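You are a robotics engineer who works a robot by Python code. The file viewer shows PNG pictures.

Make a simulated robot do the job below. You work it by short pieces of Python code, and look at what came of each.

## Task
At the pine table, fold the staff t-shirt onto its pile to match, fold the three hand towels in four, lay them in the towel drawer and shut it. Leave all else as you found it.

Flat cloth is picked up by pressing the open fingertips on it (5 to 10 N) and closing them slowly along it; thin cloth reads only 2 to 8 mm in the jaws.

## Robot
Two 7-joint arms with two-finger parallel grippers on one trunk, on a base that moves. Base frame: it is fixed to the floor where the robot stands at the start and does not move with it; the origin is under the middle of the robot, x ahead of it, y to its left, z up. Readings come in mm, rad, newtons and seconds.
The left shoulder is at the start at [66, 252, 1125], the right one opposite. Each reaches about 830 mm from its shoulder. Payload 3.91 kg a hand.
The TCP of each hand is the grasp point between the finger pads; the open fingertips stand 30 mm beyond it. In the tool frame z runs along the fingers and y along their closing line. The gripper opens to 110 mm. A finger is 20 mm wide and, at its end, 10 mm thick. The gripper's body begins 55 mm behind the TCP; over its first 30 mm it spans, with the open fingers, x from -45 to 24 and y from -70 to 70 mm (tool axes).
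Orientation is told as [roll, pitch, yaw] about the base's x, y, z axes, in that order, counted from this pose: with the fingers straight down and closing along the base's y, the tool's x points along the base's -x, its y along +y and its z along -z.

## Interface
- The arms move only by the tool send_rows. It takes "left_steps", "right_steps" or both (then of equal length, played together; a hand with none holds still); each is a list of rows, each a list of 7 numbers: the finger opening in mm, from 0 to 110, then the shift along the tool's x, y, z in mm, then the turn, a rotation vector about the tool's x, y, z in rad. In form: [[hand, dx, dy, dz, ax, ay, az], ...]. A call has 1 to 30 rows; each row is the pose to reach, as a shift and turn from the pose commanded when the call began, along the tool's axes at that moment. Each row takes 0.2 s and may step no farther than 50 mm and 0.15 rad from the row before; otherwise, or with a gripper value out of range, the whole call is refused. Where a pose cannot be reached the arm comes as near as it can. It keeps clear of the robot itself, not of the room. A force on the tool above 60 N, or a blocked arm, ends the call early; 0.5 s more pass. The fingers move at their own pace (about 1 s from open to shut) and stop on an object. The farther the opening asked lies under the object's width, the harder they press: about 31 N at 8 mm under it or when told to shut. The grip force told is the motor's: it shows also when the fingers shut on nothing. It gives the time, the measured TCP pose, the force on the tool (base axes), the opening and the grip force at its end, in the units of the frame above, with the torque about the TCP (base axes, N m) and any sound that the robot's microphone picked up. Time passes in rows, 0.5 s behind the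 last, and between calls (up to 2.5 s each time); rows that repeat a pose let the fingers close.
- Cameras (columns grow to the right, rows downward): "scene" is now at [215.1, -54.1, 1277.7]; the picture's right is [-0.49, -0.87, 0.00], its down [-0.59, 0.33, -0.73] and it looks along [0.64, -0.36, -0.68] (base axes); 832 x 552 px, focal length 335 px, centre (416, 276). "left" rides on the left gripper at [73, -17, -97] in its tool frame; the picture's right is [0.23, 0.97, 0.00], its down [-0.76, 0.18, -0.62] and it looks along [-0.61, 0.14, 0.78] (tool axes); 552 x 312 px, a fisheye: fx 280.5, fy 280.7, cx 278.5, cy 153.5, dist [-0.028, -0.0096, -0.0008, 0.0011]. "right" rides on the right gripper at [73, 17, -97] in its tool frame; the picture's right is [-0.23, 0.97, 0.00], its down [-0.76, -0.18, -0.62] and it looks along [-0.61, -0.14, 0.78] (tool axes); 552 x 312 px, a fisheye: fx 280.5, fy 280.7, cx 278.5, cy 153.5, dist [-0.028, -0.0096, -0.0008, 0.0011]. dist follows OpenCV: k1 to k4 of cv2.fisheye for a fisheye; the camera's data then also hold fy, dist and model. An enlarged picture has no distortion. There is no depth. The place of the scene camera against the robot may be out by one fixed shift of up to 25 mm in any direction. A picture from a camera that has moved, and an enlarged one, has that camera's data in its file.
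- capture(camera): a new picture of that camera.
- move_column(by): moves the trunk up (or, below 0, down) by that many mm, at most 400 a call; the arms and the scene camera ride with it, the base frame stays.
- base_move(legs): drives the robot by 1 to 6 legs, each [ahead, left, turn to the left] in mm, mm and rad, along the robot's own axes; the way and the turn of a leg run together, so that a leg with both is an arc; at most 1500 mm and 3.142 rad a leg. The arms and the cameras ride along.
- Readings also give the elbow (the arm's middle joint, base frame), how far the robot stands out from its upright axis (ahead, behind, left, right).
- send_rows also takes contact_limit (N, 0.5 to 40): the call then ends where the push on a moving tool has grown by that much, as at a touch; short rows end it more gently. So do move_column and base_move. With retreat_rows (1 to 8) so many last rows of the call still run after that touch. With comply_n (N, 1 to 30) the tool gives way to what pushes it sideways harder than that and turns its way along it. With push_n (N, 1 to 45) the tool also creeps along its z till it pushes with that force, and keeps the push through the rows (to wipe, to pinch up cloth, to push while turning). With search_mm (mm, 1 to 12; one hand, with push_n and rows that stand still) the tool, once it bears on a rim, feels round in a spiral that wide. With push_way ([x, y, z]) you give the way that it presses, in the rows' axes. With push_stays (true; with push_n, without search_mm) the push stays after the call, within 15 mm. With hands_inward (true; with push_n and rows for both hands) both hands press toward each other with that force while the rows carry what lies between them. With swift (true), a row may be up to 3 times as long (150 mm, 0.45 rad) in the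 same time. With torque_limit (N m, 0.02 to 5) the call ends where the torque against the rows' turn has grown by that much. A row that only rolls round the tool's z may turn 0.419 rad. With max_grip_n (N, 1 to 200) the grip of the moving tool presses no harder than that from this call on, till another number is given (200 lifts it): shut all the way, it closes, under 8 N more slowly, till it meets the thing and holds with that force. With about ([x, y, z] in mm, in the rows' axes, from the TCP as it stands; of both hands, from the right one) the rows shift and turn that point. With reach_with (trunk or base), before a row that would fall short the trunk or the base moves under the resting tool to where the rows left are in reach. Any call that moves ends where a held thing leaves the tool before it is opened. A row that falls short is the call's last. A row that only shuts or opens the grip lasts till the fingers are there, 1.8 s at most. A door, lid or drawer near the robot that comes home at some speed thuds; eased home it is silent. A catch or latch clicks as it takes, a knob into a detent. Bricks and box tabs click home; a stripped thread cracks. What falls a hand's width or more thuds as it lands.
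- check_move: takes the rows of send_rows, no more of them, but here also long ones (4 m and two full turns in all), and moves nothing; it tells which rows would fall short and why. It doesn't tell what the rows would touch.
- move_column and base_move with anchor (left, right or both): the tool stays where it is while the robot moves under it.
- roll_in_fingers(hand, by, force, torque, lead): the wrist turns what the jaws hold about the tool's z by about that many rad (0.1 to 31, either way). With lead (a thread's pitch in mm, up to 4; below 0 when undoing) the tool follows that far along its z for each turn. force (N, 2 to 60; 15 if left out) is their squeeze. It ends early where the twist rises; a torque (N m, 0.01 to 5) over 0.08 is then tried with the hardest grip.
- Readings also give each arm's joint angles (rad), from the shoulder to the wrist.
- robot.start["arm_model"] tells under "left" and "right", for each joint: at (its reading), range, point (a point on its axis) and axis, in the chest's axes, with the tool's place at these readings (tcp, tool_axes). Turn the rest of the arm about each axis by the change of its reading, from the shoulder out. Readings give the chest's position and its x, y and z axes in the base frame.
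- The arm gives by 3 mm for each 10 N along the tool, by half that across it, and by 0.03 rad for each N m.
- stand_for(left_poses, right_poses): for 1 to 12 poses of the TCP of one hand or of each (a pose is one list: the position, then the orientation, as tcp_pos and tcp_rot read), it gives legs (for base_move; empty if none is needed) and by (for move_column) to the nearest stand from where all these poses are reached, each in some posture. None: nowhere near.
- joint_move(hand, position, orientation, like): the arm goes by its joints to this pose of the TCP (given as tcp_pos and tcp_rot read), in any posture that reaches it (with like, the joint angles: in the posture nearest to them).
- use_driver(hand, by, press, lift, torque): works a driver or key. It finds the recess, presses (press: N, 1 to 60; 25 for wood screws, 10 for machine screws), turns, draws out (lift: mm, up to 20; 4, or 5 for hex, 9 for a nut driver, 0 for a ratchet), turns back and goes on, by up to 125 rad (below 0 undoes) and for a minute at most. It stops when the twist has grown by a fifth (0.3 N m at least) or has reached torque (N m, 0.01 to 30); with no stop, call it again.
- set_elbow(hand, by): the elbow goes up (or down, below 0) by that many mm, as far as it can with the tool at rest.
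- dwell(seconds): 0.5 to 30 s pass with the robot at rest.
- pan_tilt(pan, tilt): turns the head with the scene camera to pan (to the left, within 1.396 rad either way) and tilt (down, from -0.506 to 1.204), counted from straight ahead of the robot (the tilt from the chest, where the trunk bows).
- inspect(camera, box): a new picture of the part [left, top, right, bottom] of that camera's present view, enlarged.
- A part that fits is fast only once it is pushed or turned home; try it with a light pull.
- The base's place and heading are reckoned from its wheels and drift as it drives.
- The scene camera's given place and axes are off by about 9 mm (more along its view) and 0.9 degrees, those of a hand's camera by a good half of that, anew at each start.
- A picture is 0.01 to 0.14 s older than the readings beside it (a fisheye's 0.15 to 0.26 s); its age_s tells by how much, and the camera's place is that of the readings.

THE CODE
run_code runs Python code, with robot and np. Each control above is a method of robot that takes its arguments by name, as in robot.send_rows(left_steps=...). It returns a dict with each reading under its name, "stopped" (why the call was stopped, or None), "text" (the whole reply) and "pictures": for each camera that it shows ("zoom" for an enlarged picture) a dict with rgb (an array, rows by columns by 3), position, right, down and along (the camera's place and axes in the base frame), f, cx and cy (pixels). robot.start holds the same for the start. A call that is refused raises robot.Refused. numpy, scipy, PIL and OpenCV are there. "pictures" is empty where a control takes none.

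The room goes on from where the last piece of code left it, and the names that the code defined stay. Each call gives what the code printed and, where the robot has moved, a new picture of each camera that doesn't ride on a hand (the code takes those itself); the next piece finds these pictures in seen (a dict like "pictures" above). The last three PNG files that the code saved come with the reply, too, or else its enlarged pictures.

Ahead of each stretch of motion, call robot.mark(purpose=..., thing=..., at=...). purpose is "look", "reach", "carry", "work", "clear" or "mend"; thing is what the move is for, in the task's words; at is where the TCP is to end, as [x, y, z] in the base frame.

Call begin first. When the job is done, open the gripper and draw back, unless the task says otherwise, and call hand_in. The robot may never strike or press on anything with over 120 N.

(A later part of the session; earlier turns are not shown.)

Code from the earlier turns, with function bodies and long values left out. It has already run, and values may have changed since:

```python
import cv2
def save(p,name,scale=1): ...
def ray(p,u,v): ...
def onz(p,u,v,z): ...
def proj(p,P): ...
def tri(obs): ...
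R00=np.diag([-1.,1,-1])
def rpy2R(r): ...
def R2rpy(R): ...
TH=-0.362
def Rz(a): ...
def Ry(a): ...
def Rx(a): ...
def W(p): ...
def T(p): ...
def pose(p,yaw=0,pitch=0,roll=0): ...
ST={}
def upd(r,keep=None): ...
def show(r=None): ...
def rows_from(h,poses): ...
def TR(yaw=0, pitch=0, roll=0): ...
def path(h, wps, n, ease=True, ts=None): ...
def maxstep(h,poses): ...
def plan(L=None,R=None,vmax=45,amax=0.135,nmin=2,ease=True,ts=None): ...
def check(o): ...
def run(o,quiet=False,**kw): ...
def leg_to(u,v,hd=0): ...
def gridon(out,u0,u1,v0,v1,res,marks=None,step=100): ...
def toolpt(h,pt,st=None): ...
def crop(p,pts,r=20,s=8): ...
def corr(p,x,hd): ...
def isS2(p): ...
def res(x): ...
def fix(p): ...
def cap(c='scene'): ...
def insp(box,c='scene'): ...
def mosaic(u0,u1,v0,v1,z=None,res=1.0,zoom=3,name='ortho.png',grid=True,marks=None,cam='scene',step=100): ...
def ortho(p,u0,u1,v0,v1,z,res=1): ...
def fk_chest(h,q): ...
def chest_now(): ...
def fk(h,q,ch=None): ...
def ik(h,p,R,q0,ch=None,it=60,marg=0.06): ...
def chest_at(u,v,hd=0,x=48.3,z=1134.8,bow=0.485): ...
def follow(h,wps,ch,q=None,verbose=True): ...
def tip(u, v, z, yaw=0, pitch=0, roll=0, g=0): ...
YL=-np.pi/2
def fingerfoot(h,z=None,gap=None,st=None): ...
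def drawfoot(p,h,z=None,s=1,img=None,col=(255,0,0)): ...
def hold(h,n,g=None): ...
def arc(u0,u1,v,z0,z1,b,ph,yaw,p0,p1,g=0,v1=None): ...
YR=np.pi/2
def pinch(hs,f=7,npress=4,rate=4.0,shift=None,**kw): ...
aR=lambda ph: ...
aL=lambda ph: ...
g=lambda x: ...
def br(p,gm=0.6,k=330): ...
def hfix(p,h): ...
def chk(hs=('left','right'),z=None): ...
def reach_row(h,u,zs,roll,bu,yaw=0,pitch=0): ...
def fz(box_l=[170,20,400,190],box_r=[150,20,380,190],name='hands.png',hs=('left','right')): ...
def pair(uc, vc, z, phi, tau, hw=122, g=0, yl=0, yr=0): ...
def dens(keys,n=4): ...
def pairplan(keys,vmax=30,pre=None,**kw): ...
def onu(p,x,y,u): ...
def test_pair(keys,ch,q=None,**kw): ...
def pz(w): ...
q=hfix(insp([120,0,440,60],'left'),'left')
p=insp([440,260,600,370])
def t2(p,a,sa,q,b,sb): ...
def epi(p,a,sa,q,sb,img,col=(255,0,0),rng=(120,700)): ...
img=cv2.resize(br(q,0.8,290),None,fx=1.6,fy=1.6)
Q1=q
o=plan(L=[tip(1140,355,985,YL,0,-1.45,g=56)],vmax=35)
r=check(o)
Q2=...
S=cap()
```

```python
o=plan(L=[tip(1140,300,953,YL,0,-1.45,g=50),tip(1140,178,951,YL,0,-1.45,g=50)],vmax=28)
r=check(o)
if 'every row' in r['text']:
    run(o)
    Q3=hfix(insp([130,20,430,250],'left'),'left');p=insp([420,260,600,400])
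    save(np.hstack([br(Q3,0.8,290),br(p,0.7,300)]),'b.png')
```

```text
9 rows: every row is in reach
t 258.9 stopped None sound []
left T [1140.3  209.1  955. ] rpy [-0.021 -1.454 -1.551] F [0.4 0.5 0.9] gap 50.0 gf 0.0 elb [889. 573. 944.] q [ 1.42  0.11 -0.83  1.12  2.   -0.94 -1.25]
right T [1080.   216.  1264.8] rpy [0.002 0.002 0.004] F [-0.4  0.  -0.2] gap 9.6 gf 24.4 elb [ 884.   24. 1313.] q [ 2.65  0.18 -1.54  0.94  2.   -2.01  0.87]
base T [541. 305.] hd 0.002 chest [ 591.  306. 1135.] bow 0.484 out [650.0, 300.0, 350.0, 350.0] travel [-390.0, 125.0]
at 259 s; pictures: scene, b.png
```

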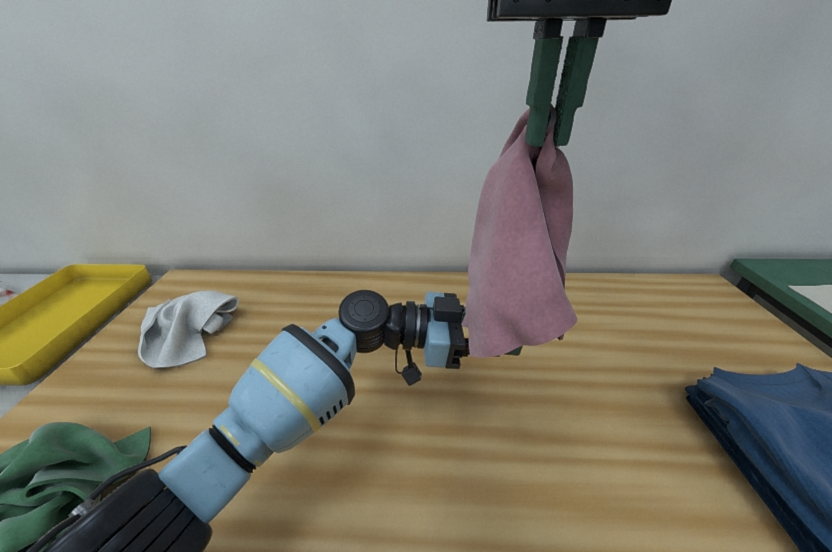

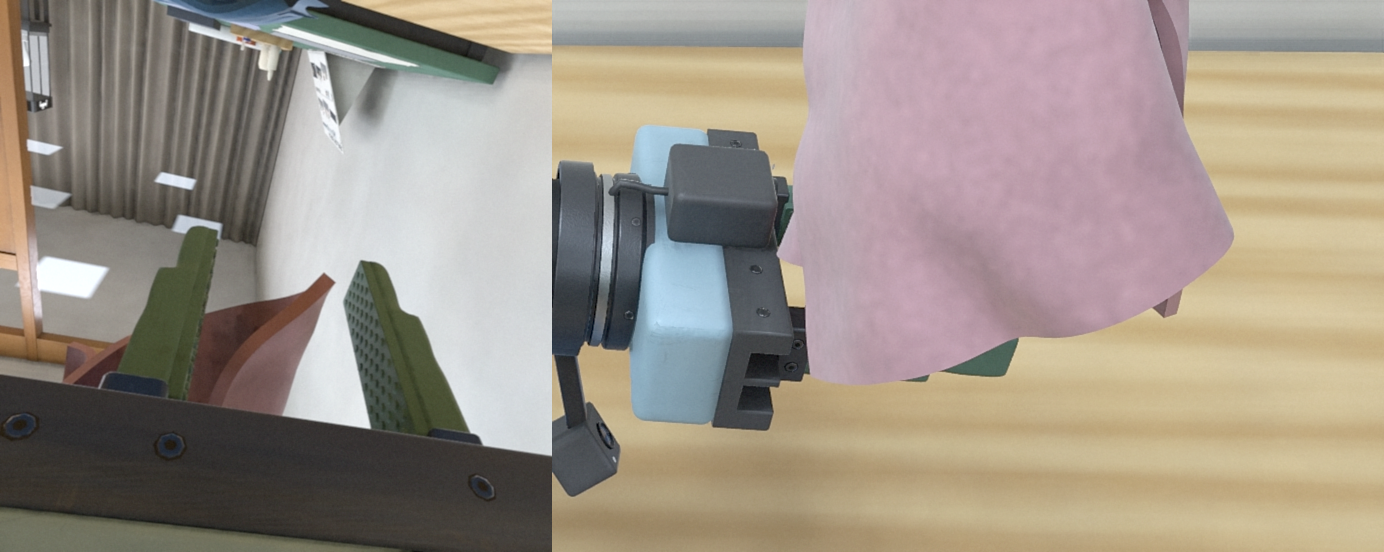

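```python
X,e=tri([(Q2,484/1.6,140/1.6),(Q3,330,276)]);print(T(X).round(),e)
X,e=tri([(Q1,638/1.6,140/1.6),(Q2,484/1.6,140/1.6),(Q3,330,276)]);print(T(X).round(),e)
def intool(h,X): return rpy2R(ST[h+'_tcp_rot']).T@(X-np.array(ST[h+'_tcp_pos']))
print(intool('left',X).round())
img=cv2.resize(br(Q3,0.8,290),None,fx=2,fy=2);save(drawfoot(Q3,'left',None,2,img),'b.png')
```

```text
[1145.  219.  932.] [np.float64(0.38869419526931015), np.float64(0.38869419526907695)]
[1148.  207.  936.] [np.float64(2.2564064562356365), np.float64(3.6060154497449903), np.float64(1.6169482079322461)]
[19.  7.  5.]
at 259 s; pictures: b.png
```

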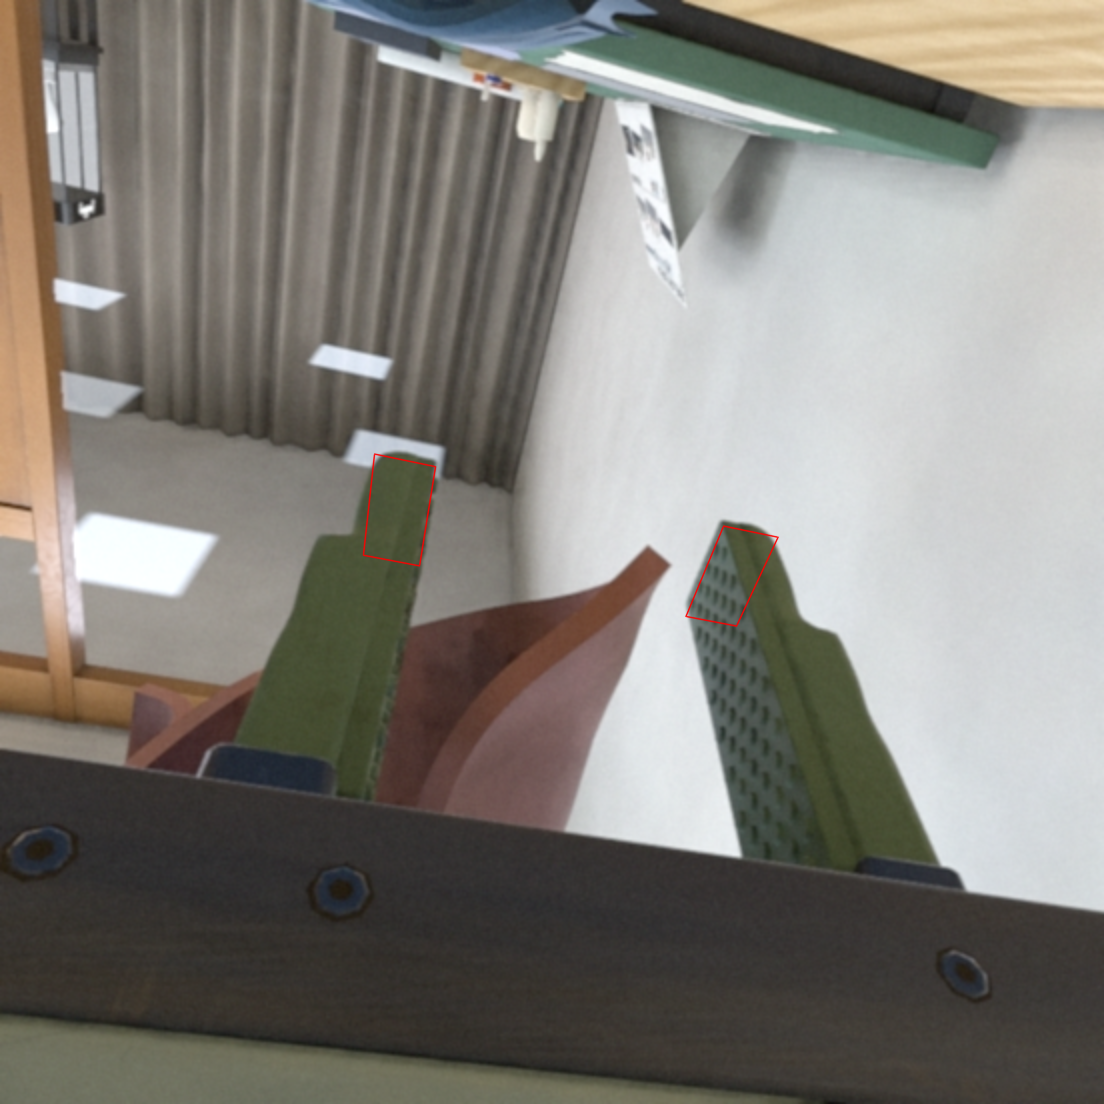

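```python
w=tip(1141,187,952,YL,0,-1.45,g=50)
o={'left':[(w[0],w[1],g) for g in(40,24,12,0,0)]}
run(o,max_grip_n=30)
if ST['left_finger_gap']>1.5:
    o=plan(L=[tip(1140,290,1020,YL,0,-1.0,g=0),tip(1110,380,1140,YL,0,-0.5,g=0),tip(1075,380,1230,YL,0,-0.1,g=0)],R=[tip(1075,170,1170,0,0,0,g=0)],vmax=36)
    r=check(o)
    if 'every row' in r['text']:
        robot.mark(purpose='work',thing='pink hand towel',at=list(o['left'][-1][0]))
        run(o)
```

```text
t 265.4 stopped None sound []
left T [1141.4  218.   955.7] rpy [-0.024 -1.454 -1.546] F [0.5 0.5 0.7] gap 3.6 gf 11.4 elb [888. 579. 943.] q [ 1.41  0.13 -0.82  1.13  2.   -0.96 -1.25]
right T [1080.   215.9 1264.8] rpy [0.002 0.002 0.004] F [-0.5  0.1 -0.1] gap 9.6 gf 24.3 elb [ 884.   24. 1313.] q [ 2.65  0.18 -1.54  0.94  2.   -2.01  0.87]
base T [541. 305.] hd 0.002 chest [ 591.  306. 1135.] bow 0.484 out [660.0, 300.0, 350.0, 350.0] travel [-390.0, 125.0]
17 rows: every row is in reach
t 269.2 stopped None sound []
left T [1074.3  383.7 1260.6] rpy [ 0.    -0.101 -1.57 ] F [ 0.  -0.4  0. ] gap 3.6 gf 11.4 elb [ 892.  601. 1298.] q [ 2.59  0.22 -1.42  1.02  1.98 -1.97 -0.61]
right T [1074.7  169.9 1199.8] rpy [0.003 0.002 0.003] F [-0.7  0.4  0.3] gap 9.6 gf 24.4 elb [ 887.  -48. 1280.] q [ 2.56  0.4  -1.56  1.28  1.98 -1.9   0.95]
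base T [541. 305.] hd 0.002 chest [ 591.  305. 1134.] bow 0.485 out [590.0, 300.0, 370.0, 420.0] travel [-390.0, 125.0]
at 269 s; pictures: scene
```

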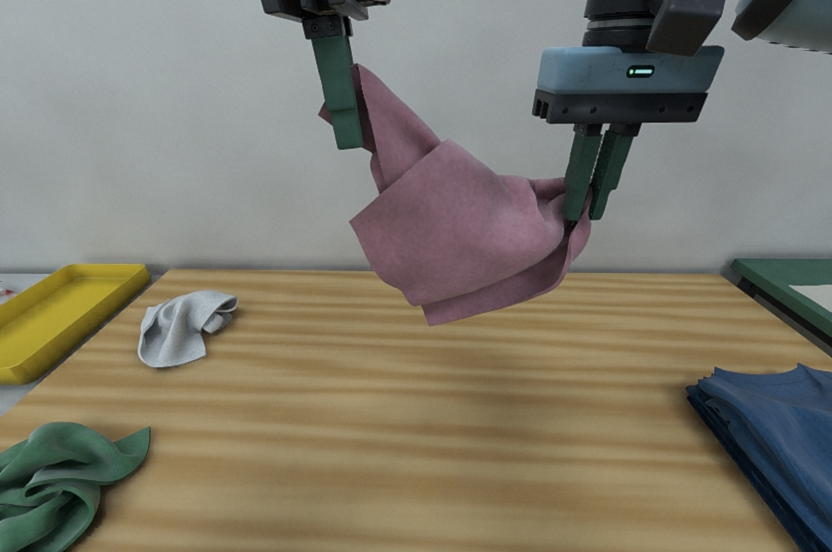

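```python
o=plan(R=[tip(1075,165,1180,0,0,0.1,g=56),tip(1065,110,1170,0.5,0,0.5,g=56),tip(1075,140,1030,YR,0,1.45,g=56)],vmax=40)
o['right']=hold('right',0,[30,56])+[(p,R,56) for p,R,g in o['right']]
r=check(o)
if 'every row' in r['text']:
    robot.mark(purpose='reach',thing='pink hand towel',at=list(o['right'][-1][0]))
    run(o)
    R1=hfix(insp([100,0,440,120],'right'),'right');save(br(R1,0.8,290)[::-1,::-1],'b.png',1.6)
```

```text
23 rows: every row is in reach
t 276.5 stopped None sound []
left T [1074.5  384.6 1260.4] rpy [ 0.    -0.103 -1.57 ] F [-0.1  0.1 -0.1] gap 3.6 gf 11.3 elb [ 892.  602. 1298.] q [ 2.59  0.22 -1.42  1.02  1.98 -1.97 -0.61]
right T [1074.9  110.8 1033.5] rpy [-0.035 -1.454  1.605] F [ 0.5 -1.4  1.2] gap 55.6 gf 0.0 elb [ 794. -200. 1014.] q [ 1.43  0.93 -0.87  1.6   2.56 -1.1  -1.32]
base T [541. 305.] hd 0.002 chest [ 591.  306. 1135.] bow 0.484 out [590.0, 300.0, 370.0, 580.0] travel [-390.0, 125.0]
at 277 s; pictures: scene, b.png
```

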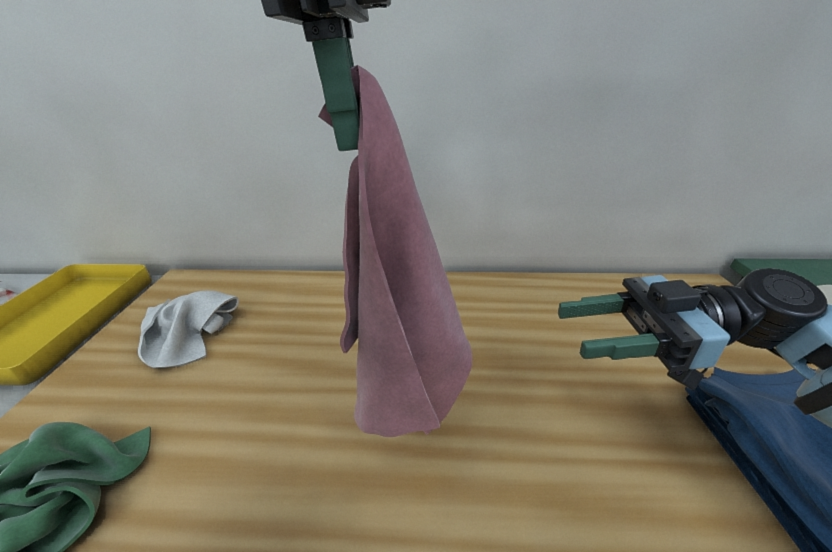

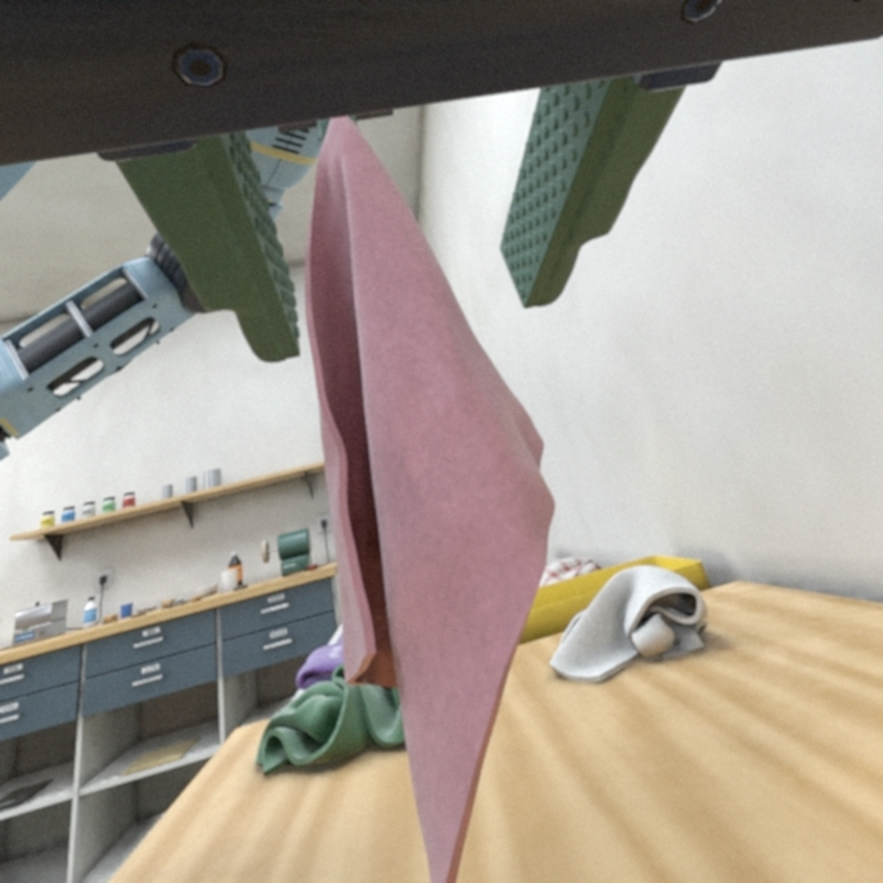

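```python
p=insp([300,50,520,450]);save(br(p,0.7,300),'a.png',1.8)
R1=hfix(insp([150,0,400,10],'right'),'right');save(br(R1,0.8,290)[::-1,::-1],'b.png',1.6)
```

```text
at 281 s; pictures: a.png, b.png
```

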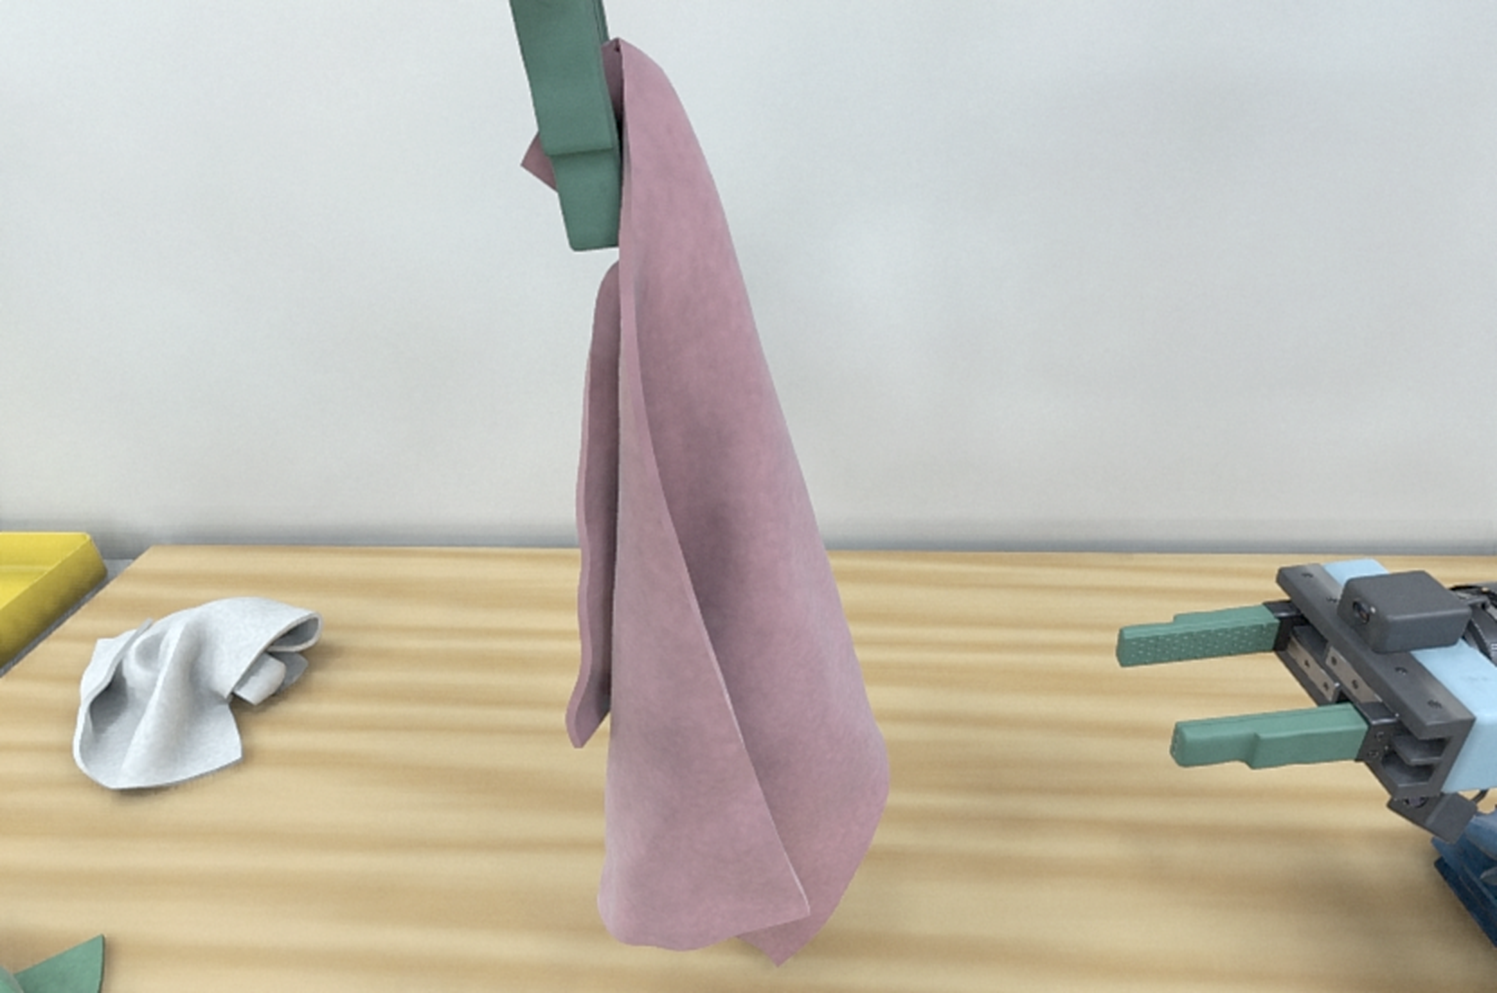

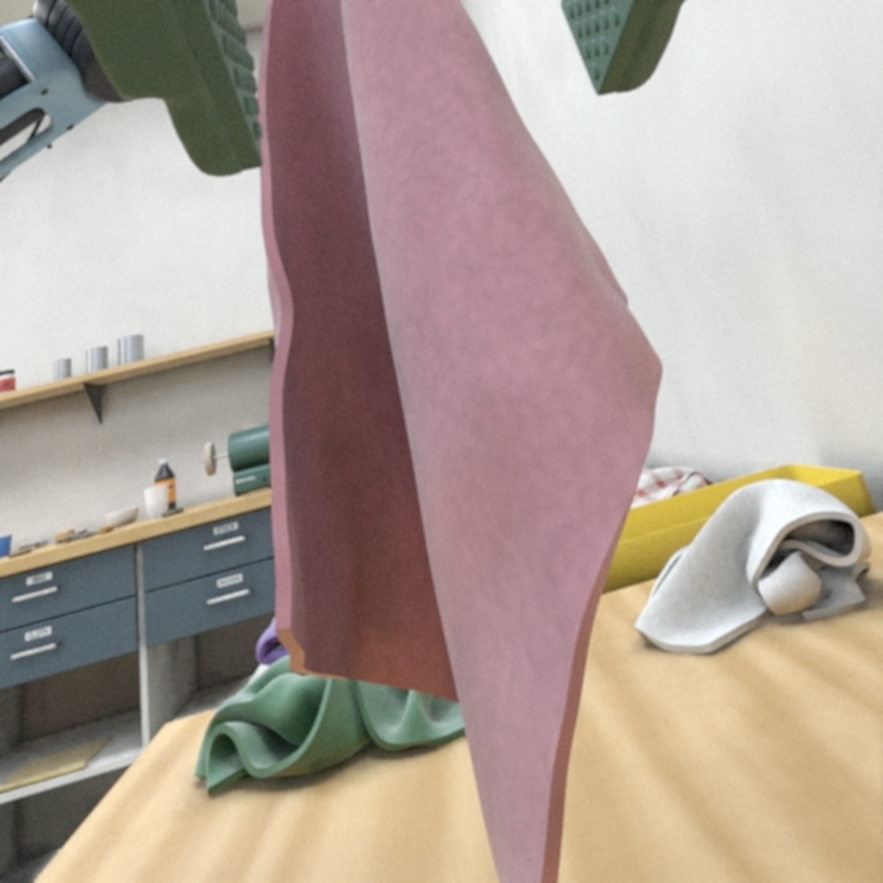

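```python
fl=lambda b,s=1.6:(552*s-b[0],552*s-b[1])
print('D',t2(p,(808,912),1.8,R1,fl((284,628)),1.6))
print('hem',t2(p,(620,943),1.8,R1,fl((330,678)),1.6))
print('left tip',T(toolpt('left',[0,0,30])).round(), onu(p,595/1.8,250/1.8,1075-6).round())
for u in(1060,1090,1120): print(onu(p,577/1.8,745/1.8,u).round(),onu(p,780/1.8,965/1.8,u).round())
print('right tips',[ (T(toolpt('right',[0,s*33,30])).round(), (proj(p,toolpt('right',[0,s*33,30]))*1.8).round()) for s in(1,-1)])
```

```text
D (array([1021.,  304.,  943.]), np.float64(3.6))
hem (array([1023.,  396.,  915.]), np.float64(3.7))
left tip [1075.  381. 1231.] [1069.  382. 1238.]
[1060.  412. 1020.] [1060.  315.  839.]
[1090.  421.  989.] [1090.  313.  788.]
[1120.  430.  957.] [1120.  312.  737.]
right tips [(array([1042.,  141., 1030.]), array([[1184.,  758.]])), (array([1108.,  141., 1030.]), array([[1129.,  660.]]))]
at 281 s; pictures: none, as the robot has not moved
```

```python
o=plan(R=[tip(1024,250,965,YR,0,1.45,g=46),tip(1021,338,958,YR,0,1.45,g=46)],vmax=32)
r=check(o)
if 'every row' in r['text']:
    run(o)
    R2=hfix(insp([130,20,430,250],'right'),'right');p2=insp([370,370,490,450])
    save(np.hstack([br(R2,0.8,290)[::-1,::-1],br(p2,0.7,300)]),'b.png')
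```

```text
9 rows: every row is in reach
t 286.4 stopped None sound []
left T [1074.6  384.3 1260.3] rpy [ 0.    -0.103 -1.57 ] F [-0.  -0.5  0.1] gap 3.6 gf 11.3 elb [ 892.  602. 1298.] q [ 2.59  0.22 -1.42  1.02  1.98 -1.97 -0.61]
right T [1020.1  308.9  961.5] rpy [-0.002 -1.448  1.57 ] F [ 0.7 -0.9  1.1] gap 45.6 gf 0.1 elb [ 837. -127.  961.] q [ 1.39  0.65 -1.13  1.82  2.23 -0.6  -1.16]
base T [541. 305.] hd 0.002 chest [ 591.  306. 1135.] bow 0.485 out [590.0, 300.0, 370.0, 510.0] travel [-390.0, 125.0]
at 287 s; pictures: scene, b.png
```

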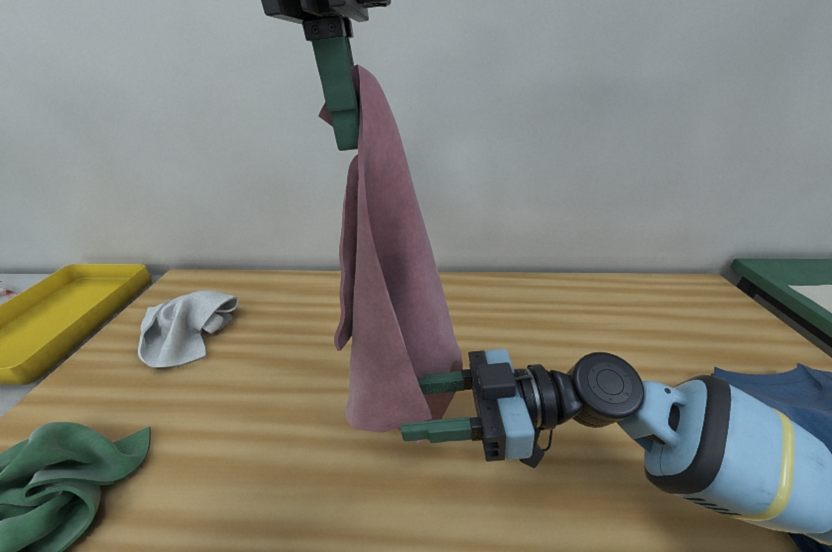

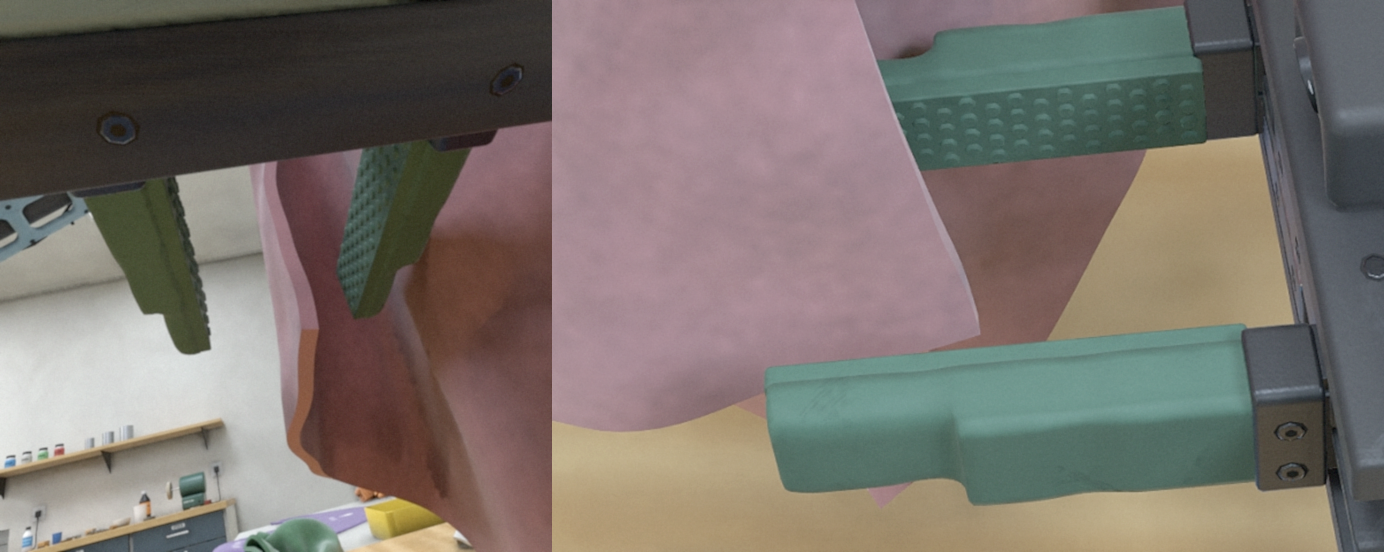

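```python
X,e=tri([(p2,427,335),(R2,552-308,552-330)]);print(T(X).round(),np.round(e,1),intool('right',X).round())
```

```text
[1024.  307.  939.] [1.8 1.8] [23. -4.  1.]
at 287 s; pictures: none, as the robot has not moved
```

```python
w=tip(1022,339,953,YR,0,1.45,g=46)
run({'right':[(w[0],w[1],g) for g in(36,24,12,0,0)]},max_grip_n=30)
if ST['right_finger_gap']>1.5:
    o=plan(L=[tip(1085,430,1225,YL,-0.15,0.0,g=0),tip(1100,460,1200,YL,-0.35,0.25,g=0)],R=[tip(1055,230,1060,YR,-0.15,0.8,g=0),tip(1100,165,1215,YR,-0.35,0.1,g=0)],vmax=34)
    r=check(o)
    if 'every row' in r['text']:
        robot.mark(purpose='work',thing='pink hand towel',at=list(o['right'][-1][0]))
        run(o)
```

```text
t 288.2 stopped None sound []
left T [1074.7  384.5 1260.2] rpy [ 0.    -0.103 -1.57 ] F [-0.1 -0.4 -0.2] gap 3.6 gf 11.7 elb [ 892.  602. 1298.] q [ 2.59  0.22 -1.42  1.02  1.98 -1.97 -0.61]
right T [1021.6  310.6  956.9] rpy [-0.005 -1.449  1.575] F [ 0.6 -1.3  1.2] gap 3.2 gf 30.6 elb [ 836. -124.  958.] q [ 1.38  0.64 -1.12  1.81  2.23 -0.61 -1.18]
base T [541. 305.] hd 0.002 chest [ 591.  306. 1135.] bow 0.485 out [590.0, 300.0, 370.0, 500.0] travel [-390.0, 125.0]
14 rows: every row is in reach
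t 291.6 stopped None sound []
left T [1089.7  454.2 1227.7] rpy [ 0.353  0.246 -1.57 ] F [-0.1 -0.4  0.2] gap 3.6 gf 11.2 elb [ 874.  662. 1301.] q [ 2.64  0.41 -1.57  1.45  1.64 -1.88 -0.63]
right T [1089.8  163.  1243. ] rpy [-0.351 -0.099  1.568] F [-0.7 -0.2  0.4] gap 3.2 gf 31.0 elb [ 864.  -84. 1291.] q [ 2.62  0.51 -1.49  1.45  1.79 -1.7  -0.56]
base T [541. 305.] hd 0.002 chest [ 591.  306. 1134.] bow 0.485 out [580.0, 300.0, 420.0, 460.0] travel [-390.0, 125.0]
at 292 s; pictures: scene
```

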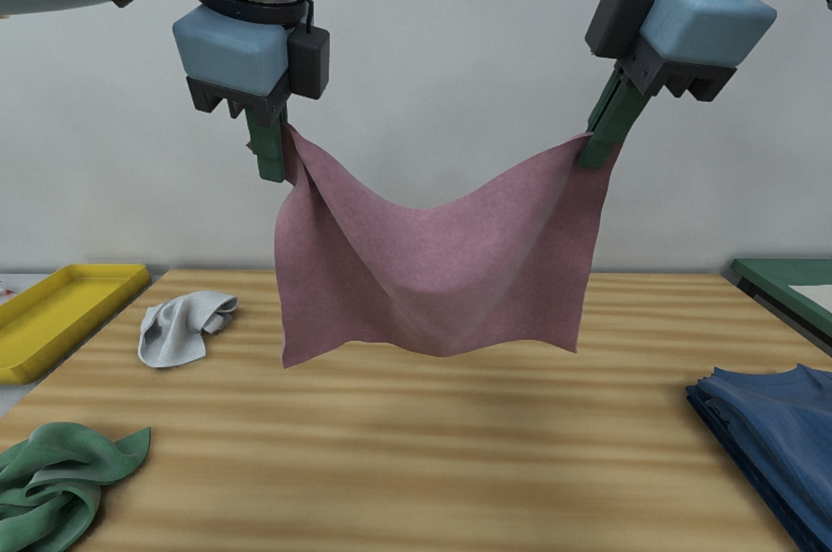

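```python
o=plan(L=[tip(1100,515,1200,YL,-0.35,0.25,g=0)],R=[tip(1100,110,1215,YR,-0.35,0.1,g=0)],vmax=6,ease=False)
r=check(o)
if 'every row' in r['text']:
    run(o,contact_limit=2.0)
```

```text
10 rows: every row is in reach
t 296.5 stopped stopped in row 10 (left hand): the force on the tool changed by as much as was asked; the commanded pose now lies on the row's line, as far along as the tool got sound []
left T [1089.4  498.  1226.9] rpy [ 0.351  0.246 -1.57 ] F [ 0.2 -1.5  0. ] gap 3.6 gf 11.8 elb [ 865.  695. 1291.] q [ 2.63  0.52 -1.56  1.51  1.62 -1.9  -0.68]
right T [1089.2  119.8 1242.2] rpy [-0.352 -0.101  1.568] F [-1.2  1.   0.4] gap 3.2 gf 30.8 elb [ 852. -114. 1280.] q [ 2.61  0.61 -1.47  1.49  1.78 -1.72 -0.62]
base T [541. 305.] hd 0.002 chest [ 591.  306. 1134.] bow 0.485 out [580.0, 300.0, 460.0, 490.0] travel [-389.0, 125.0]
at 297 s; pictures: scene
```

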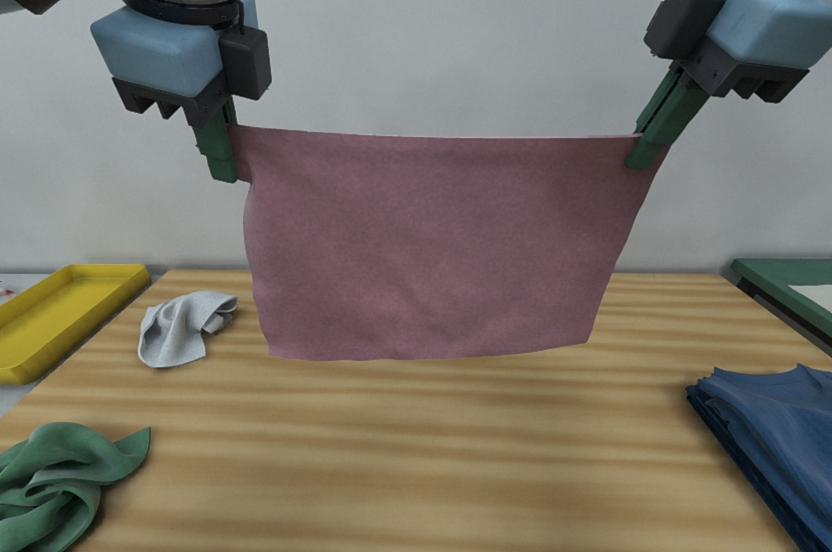

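```python
S=cap()
for x,y in((230,124),(640,134),(672,143),(270,356),(588,343),(430,137),(430,359),(245,210)): print((x,y),onu(S,x,y,1100).round())
a=insp([170,90,300,220]);b=insp([580,90,710,220])
save(np.hstack([br(a,0.7,300),br(b,0.7,300)]),'a.png')
save(np.hstack([br(cap('left'),0.75,290),br(cap('right'),0.75,290)]),'hands.png',1.5)
```

```text
(230, 124) [1100.  486. 1252.]
(640, 134) [1100.  130. 1245.]
(672, 143) [1100.   98. 1238.]
(270, 356) [1100.  519.  967.]
(588, 343) [1100.  101.  990.]
(430, 137) [1100.  314. 1242.]
(430, 359) [1100.  306.  960.]
(245, 210) [1100.  495. 1173.]
at 298 s; pictures: a.png, hands.png
```

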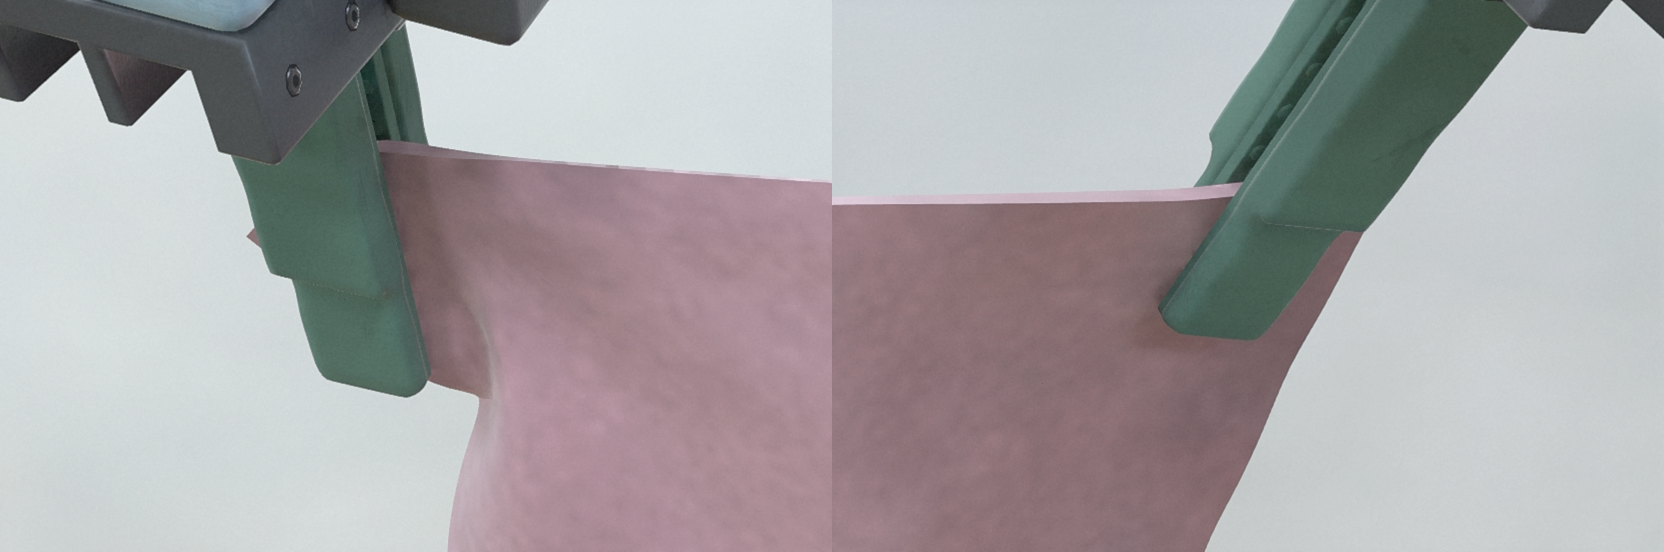

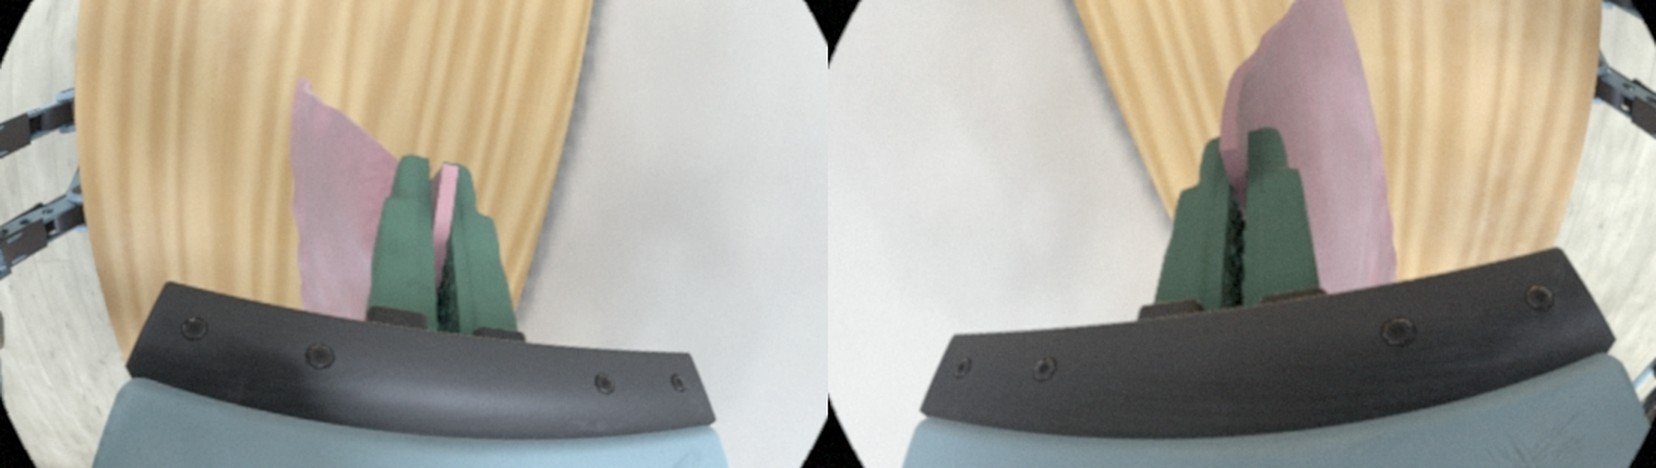

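```python
def tip2(u,v,z,yaw=0,pitch=0,roll=0,g=0):
    R=Rz(TH)@Ry(pitch)@Rx(roll)@Rz(yaw)@R00;return (W([u,v,z])-R[:,2]*30,R,g)
def duo(keys,vl,vr,rl,rr,dl=0,dr=0,g=0,yl=YL,yr=YR):
    # keys: (u,z,pitch) of the tips; dl, dr: extra length along the fingers
    L=[];R=[]
    for u,z,p in keys:
        for out,v,r_,d,y in((L,vl,rl,dl,yl),(R,vr,rr,dr,yr)):
            out.append(tip2(u-d*np.sin(p),v,z-d*np.cos(p),y,p,r_,g))
    return dict(L=L,R=R)
A=dict(vl=503,vr=125,rl=0.25,rr=0.1,dl=8,dr=0)
k1=[(1130,1130,-0.4),(1128,1072,-0.45),(1090,1030,-0.45),(1010,950,-0.4),(945,885,-0.3),(915,862,-0.2)]
k2=[(940,880,0.0),(990,880,0.3),(1035,850,0.52),(1058,824,0.62)]
check(plan(**duo(k1+k2,**A),vmax=30))
o=plan(**duo(k1,**A),vmax=26)
r=check(o)
if 'every row' in r['text']:
    run(o)
    r=upd(robot.pan_tilt(pan=0,tilt=0.8))
    M=mosaic(830,1250,0,620,z=806,res=0.6,zoom=2,step=50)
    save(np.hstack([br(cap('left'),0.75,290),br(cap('right'),0.75,290)]),'hands.png',1.5)
```

```text
34 rows: every row is in reach
24 rows: every row is in reach
t 303.5 stopped None sound []
left T [910.8 496.  883.4] rpy [ 0.206  0.252 -1.518] F [-0.1 -0.6  0.1] gap 3.6 gf 10.6 elb [ 883.  748. 1134.] q [ 2.12  0.7  -1.88  2.38  1.25 -1.64  0.17]
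right T [908.6 121.3 892.4] rpy [-0.197 -0.101  1.596] F [-0.8  0.5  0.3] gap 3.2 gf 31.0 elb [ 825. -200. 1124.] q [ 2.07  0.95 -1.79  2.46  1.23 -1.32 -0.04]
base T [541. 305.] hd 0.002 chest [ 591.  306. 1135.] bow 0.484 out [410.0, 300.0, 510.0, 570.0] travel [-389.0, 125.0]
at 305 s; pictures: scene, ortho.png, hands.png
```

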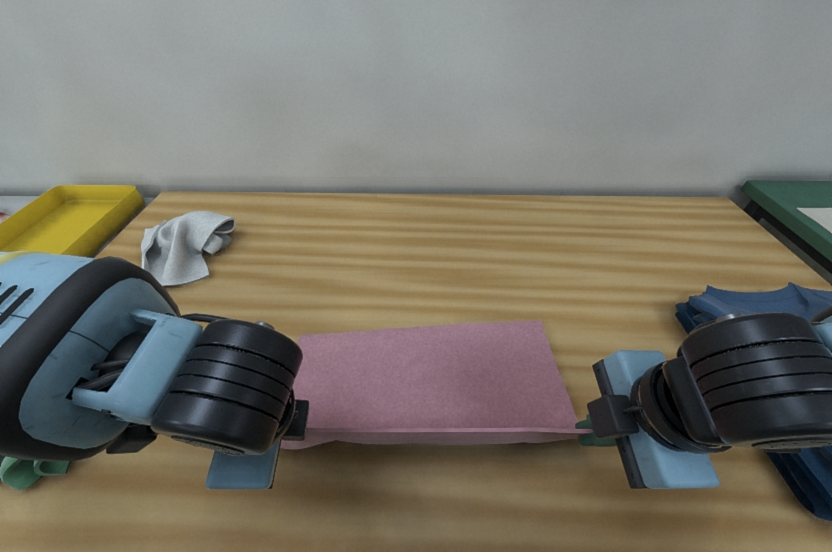

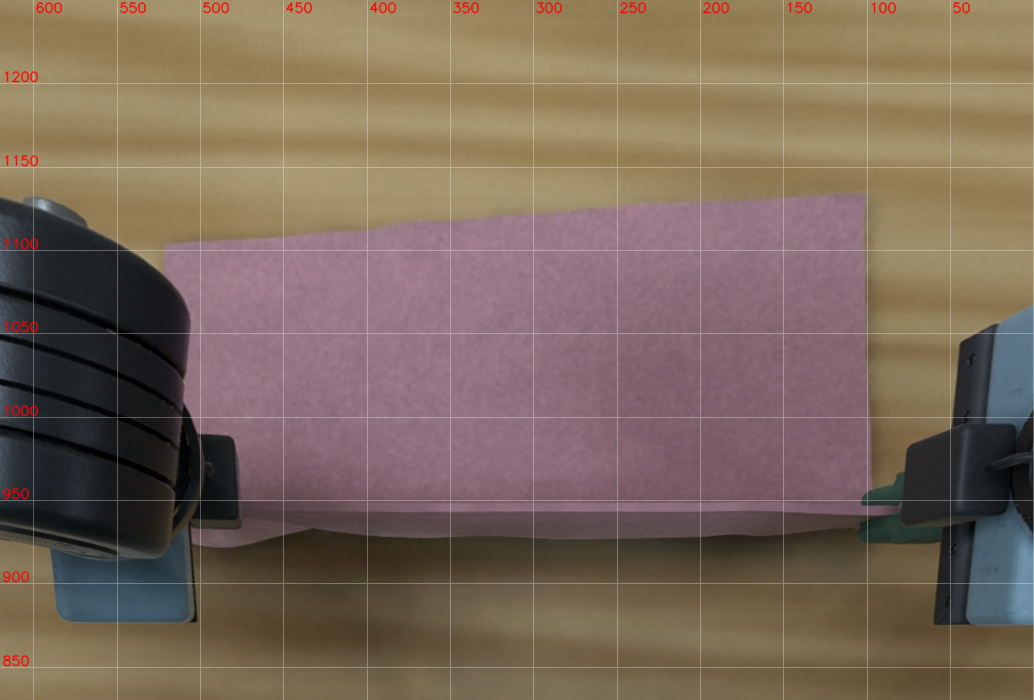

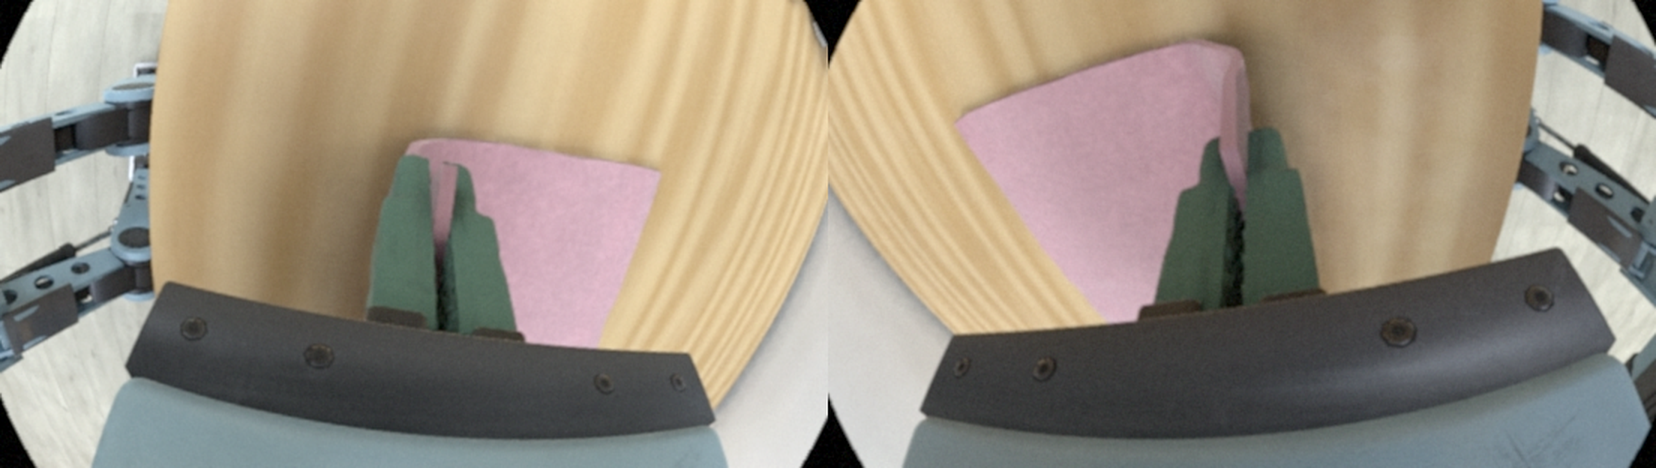

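```python
L=[tip2(u,v,z,YL,p,0.25) for u,v,z,p in((938,504,876,0.0),(990,506,876,0.3),(1038,507,848,0.5),(1060,508,817,0.6))]
R=[tip2(u,v,z,YR,p,0.1) for u,v,z,p in((945,126,886,0.0),(1010,128,888,0.25),(1070,130,856,0.43),(1098,131,822,0.5))]
o=plan(L=L,R=R,vmax=24,ts=[1,2.2,3.4,4.3])
r=check(o)
if 'every row' in r['text']:
    run(o)
    M=mosaic(880,1250,0,620,z=810,res=0.6,zoom=2,step=50)
    fz([120,0,440,215],[120,0,440,215])
```

```text
15 rows: every row is in reach
t 308.1 stopped None sound []
left T [1075.7  500.6  841.4] rpy [-0.614  0.199 -1.717] F [0.  0.  0.3] gap 3.6 gf 11.5 elb [ 934.  620. 1082.] q [ 1.94  0.28 -1.83  0.96  1.82 -1.89 -0.96]
right T [1112.1  127.1  848.5] rpy [ 0.497 -0.082  1.519] F [-0.1  0.2  0.3] gap 3.2 gf 30.9 elb [ 930.  -23. 1082.] q [ 1.93  0.32 -1.73  0.86  1.95 -1.72 -1.  ]
base T [541. 305.] hd 0.002 chest [ 591.  306. 1135.] bow 0.484 out [720.0, 300.0, 390.0, 400.0] travel [-389.0, 125.0]
at 308 s; pictures: scene, ortho.png, hands.png
```

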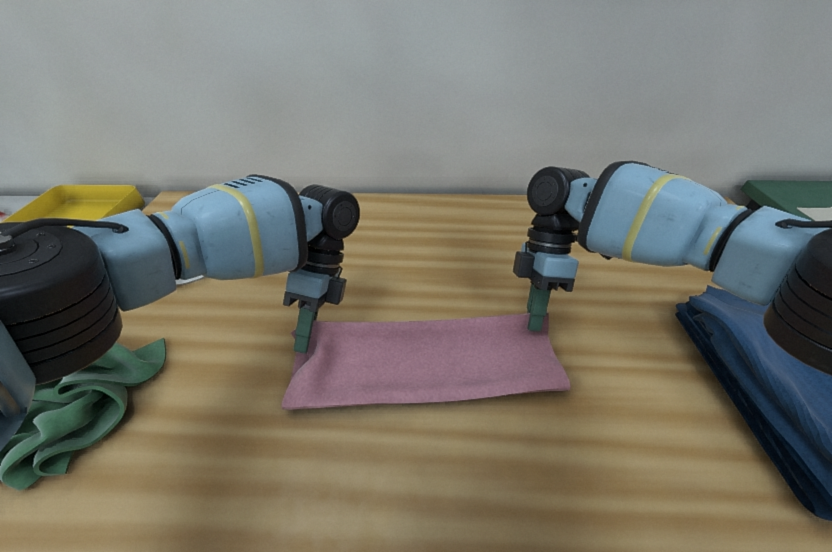

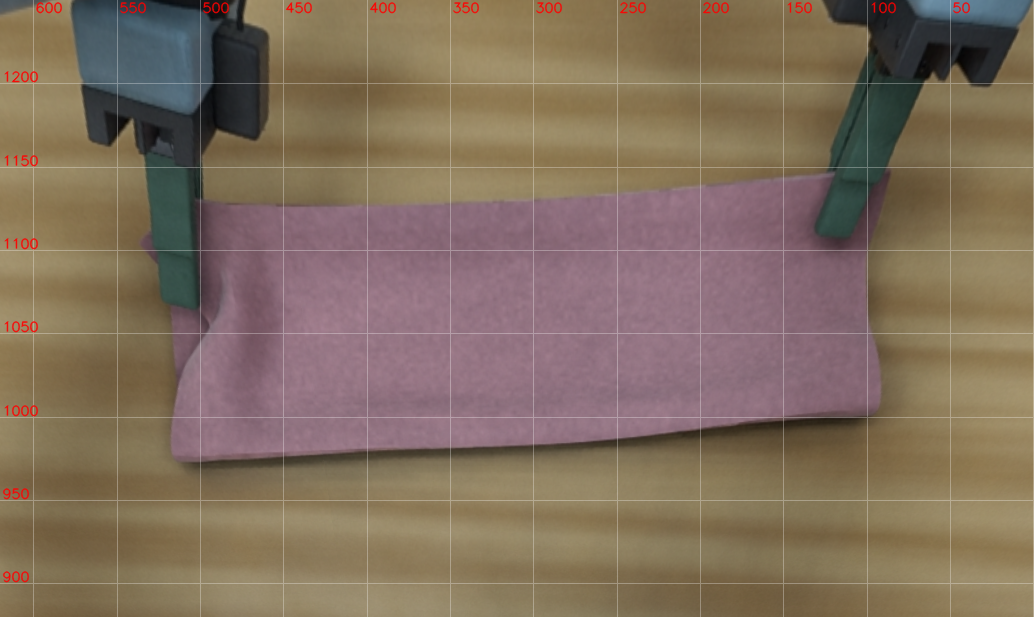

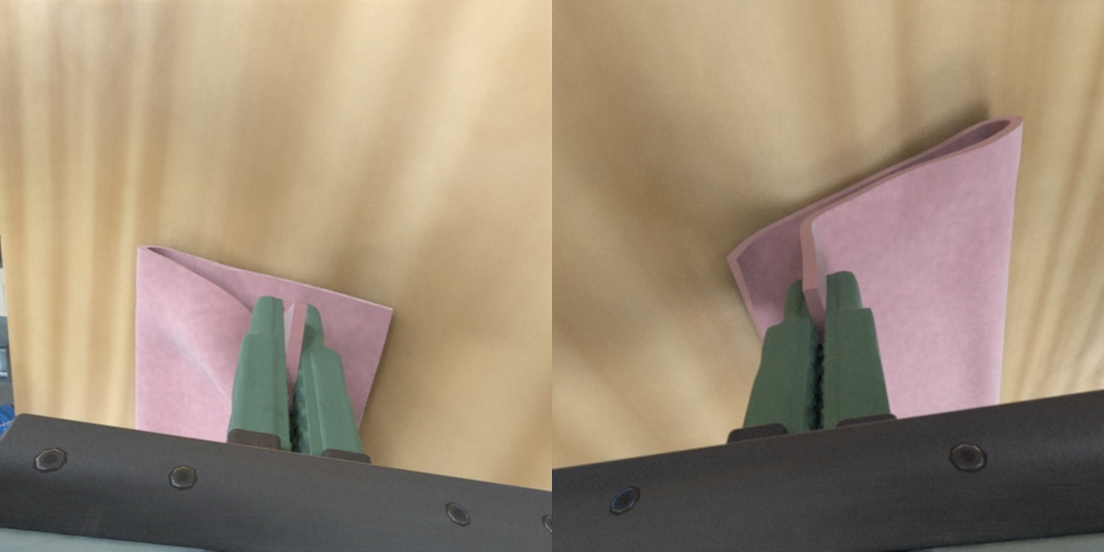

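```python
L=[tip2(u,v,z,YL,p,r_,g=26) for u,v,z,p,r_ in((1066,535,826,0.55,0.2),(1068,560,880,0.3,0.1))]+[tip(1045,560,910,YL*0.5,0,0,g=44)]
R=[tip2(u,v,z,YR,p,r_,g=26) for u,v,z,p,r_ in((1102,100,832,0.45,0.1),(1100,60,890,0.25,0.0))]+[tip(1000,0,950,YR*0.5,0,0,g=44)]
o=plan(L=L,R=R,vmax=36,ts=[1,2,4])
for h in o:o[h]=hold(h,0,[16,26])+[(p,R_,max(g,26)) for p,R_,g in o[h]]
r=check(o)
if 'every row' in r['text']:
    robot.mark(purpose='clear',thing='pink hand towel',at=list(o['left'][-1][0]))
    run(o)
    M=mosaic(880,1250,0,620,z=810,res=0.6,zoom=2,step=50)
    save(np.hstack([br(cap('left'),0.75,290),br(cap('right'),0.75,290)]),'hands.png',1.5)
```

```text
19 rows: every row is in reach
t 312.8 stopped None sound []
left T [1044.7  560.8  939.1] rpy [-0.004 -0.003 -0.788] F [-0.1 -0.3  0.6] gap 44.0 gf 0.1 elb [ 843.  794. 1152.] q [ 2.19  0.88 -1.74  1.84  1.64 -1.48  0.17]
right T [ 9.994e+02 -3.000e-01  9.808e+02] rpy [-0.007  0.     0.781] F [-0.5  0.1  0.1] gap 44.0 gf 0.1 elb [ 787. -224. 1170.] q [ 2.33  1.07 -1.76  2.    1.7  -1.56  0.13]
base T [541. 305.] hd 0.002 chest [ 591.  306. 1135.] bow 0.484 out [560.0, 300.0, 560.0, 600.0] travel [-389.0, 125.0]
at 313 s; pictures: scene, ortho.png, hands.png
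```

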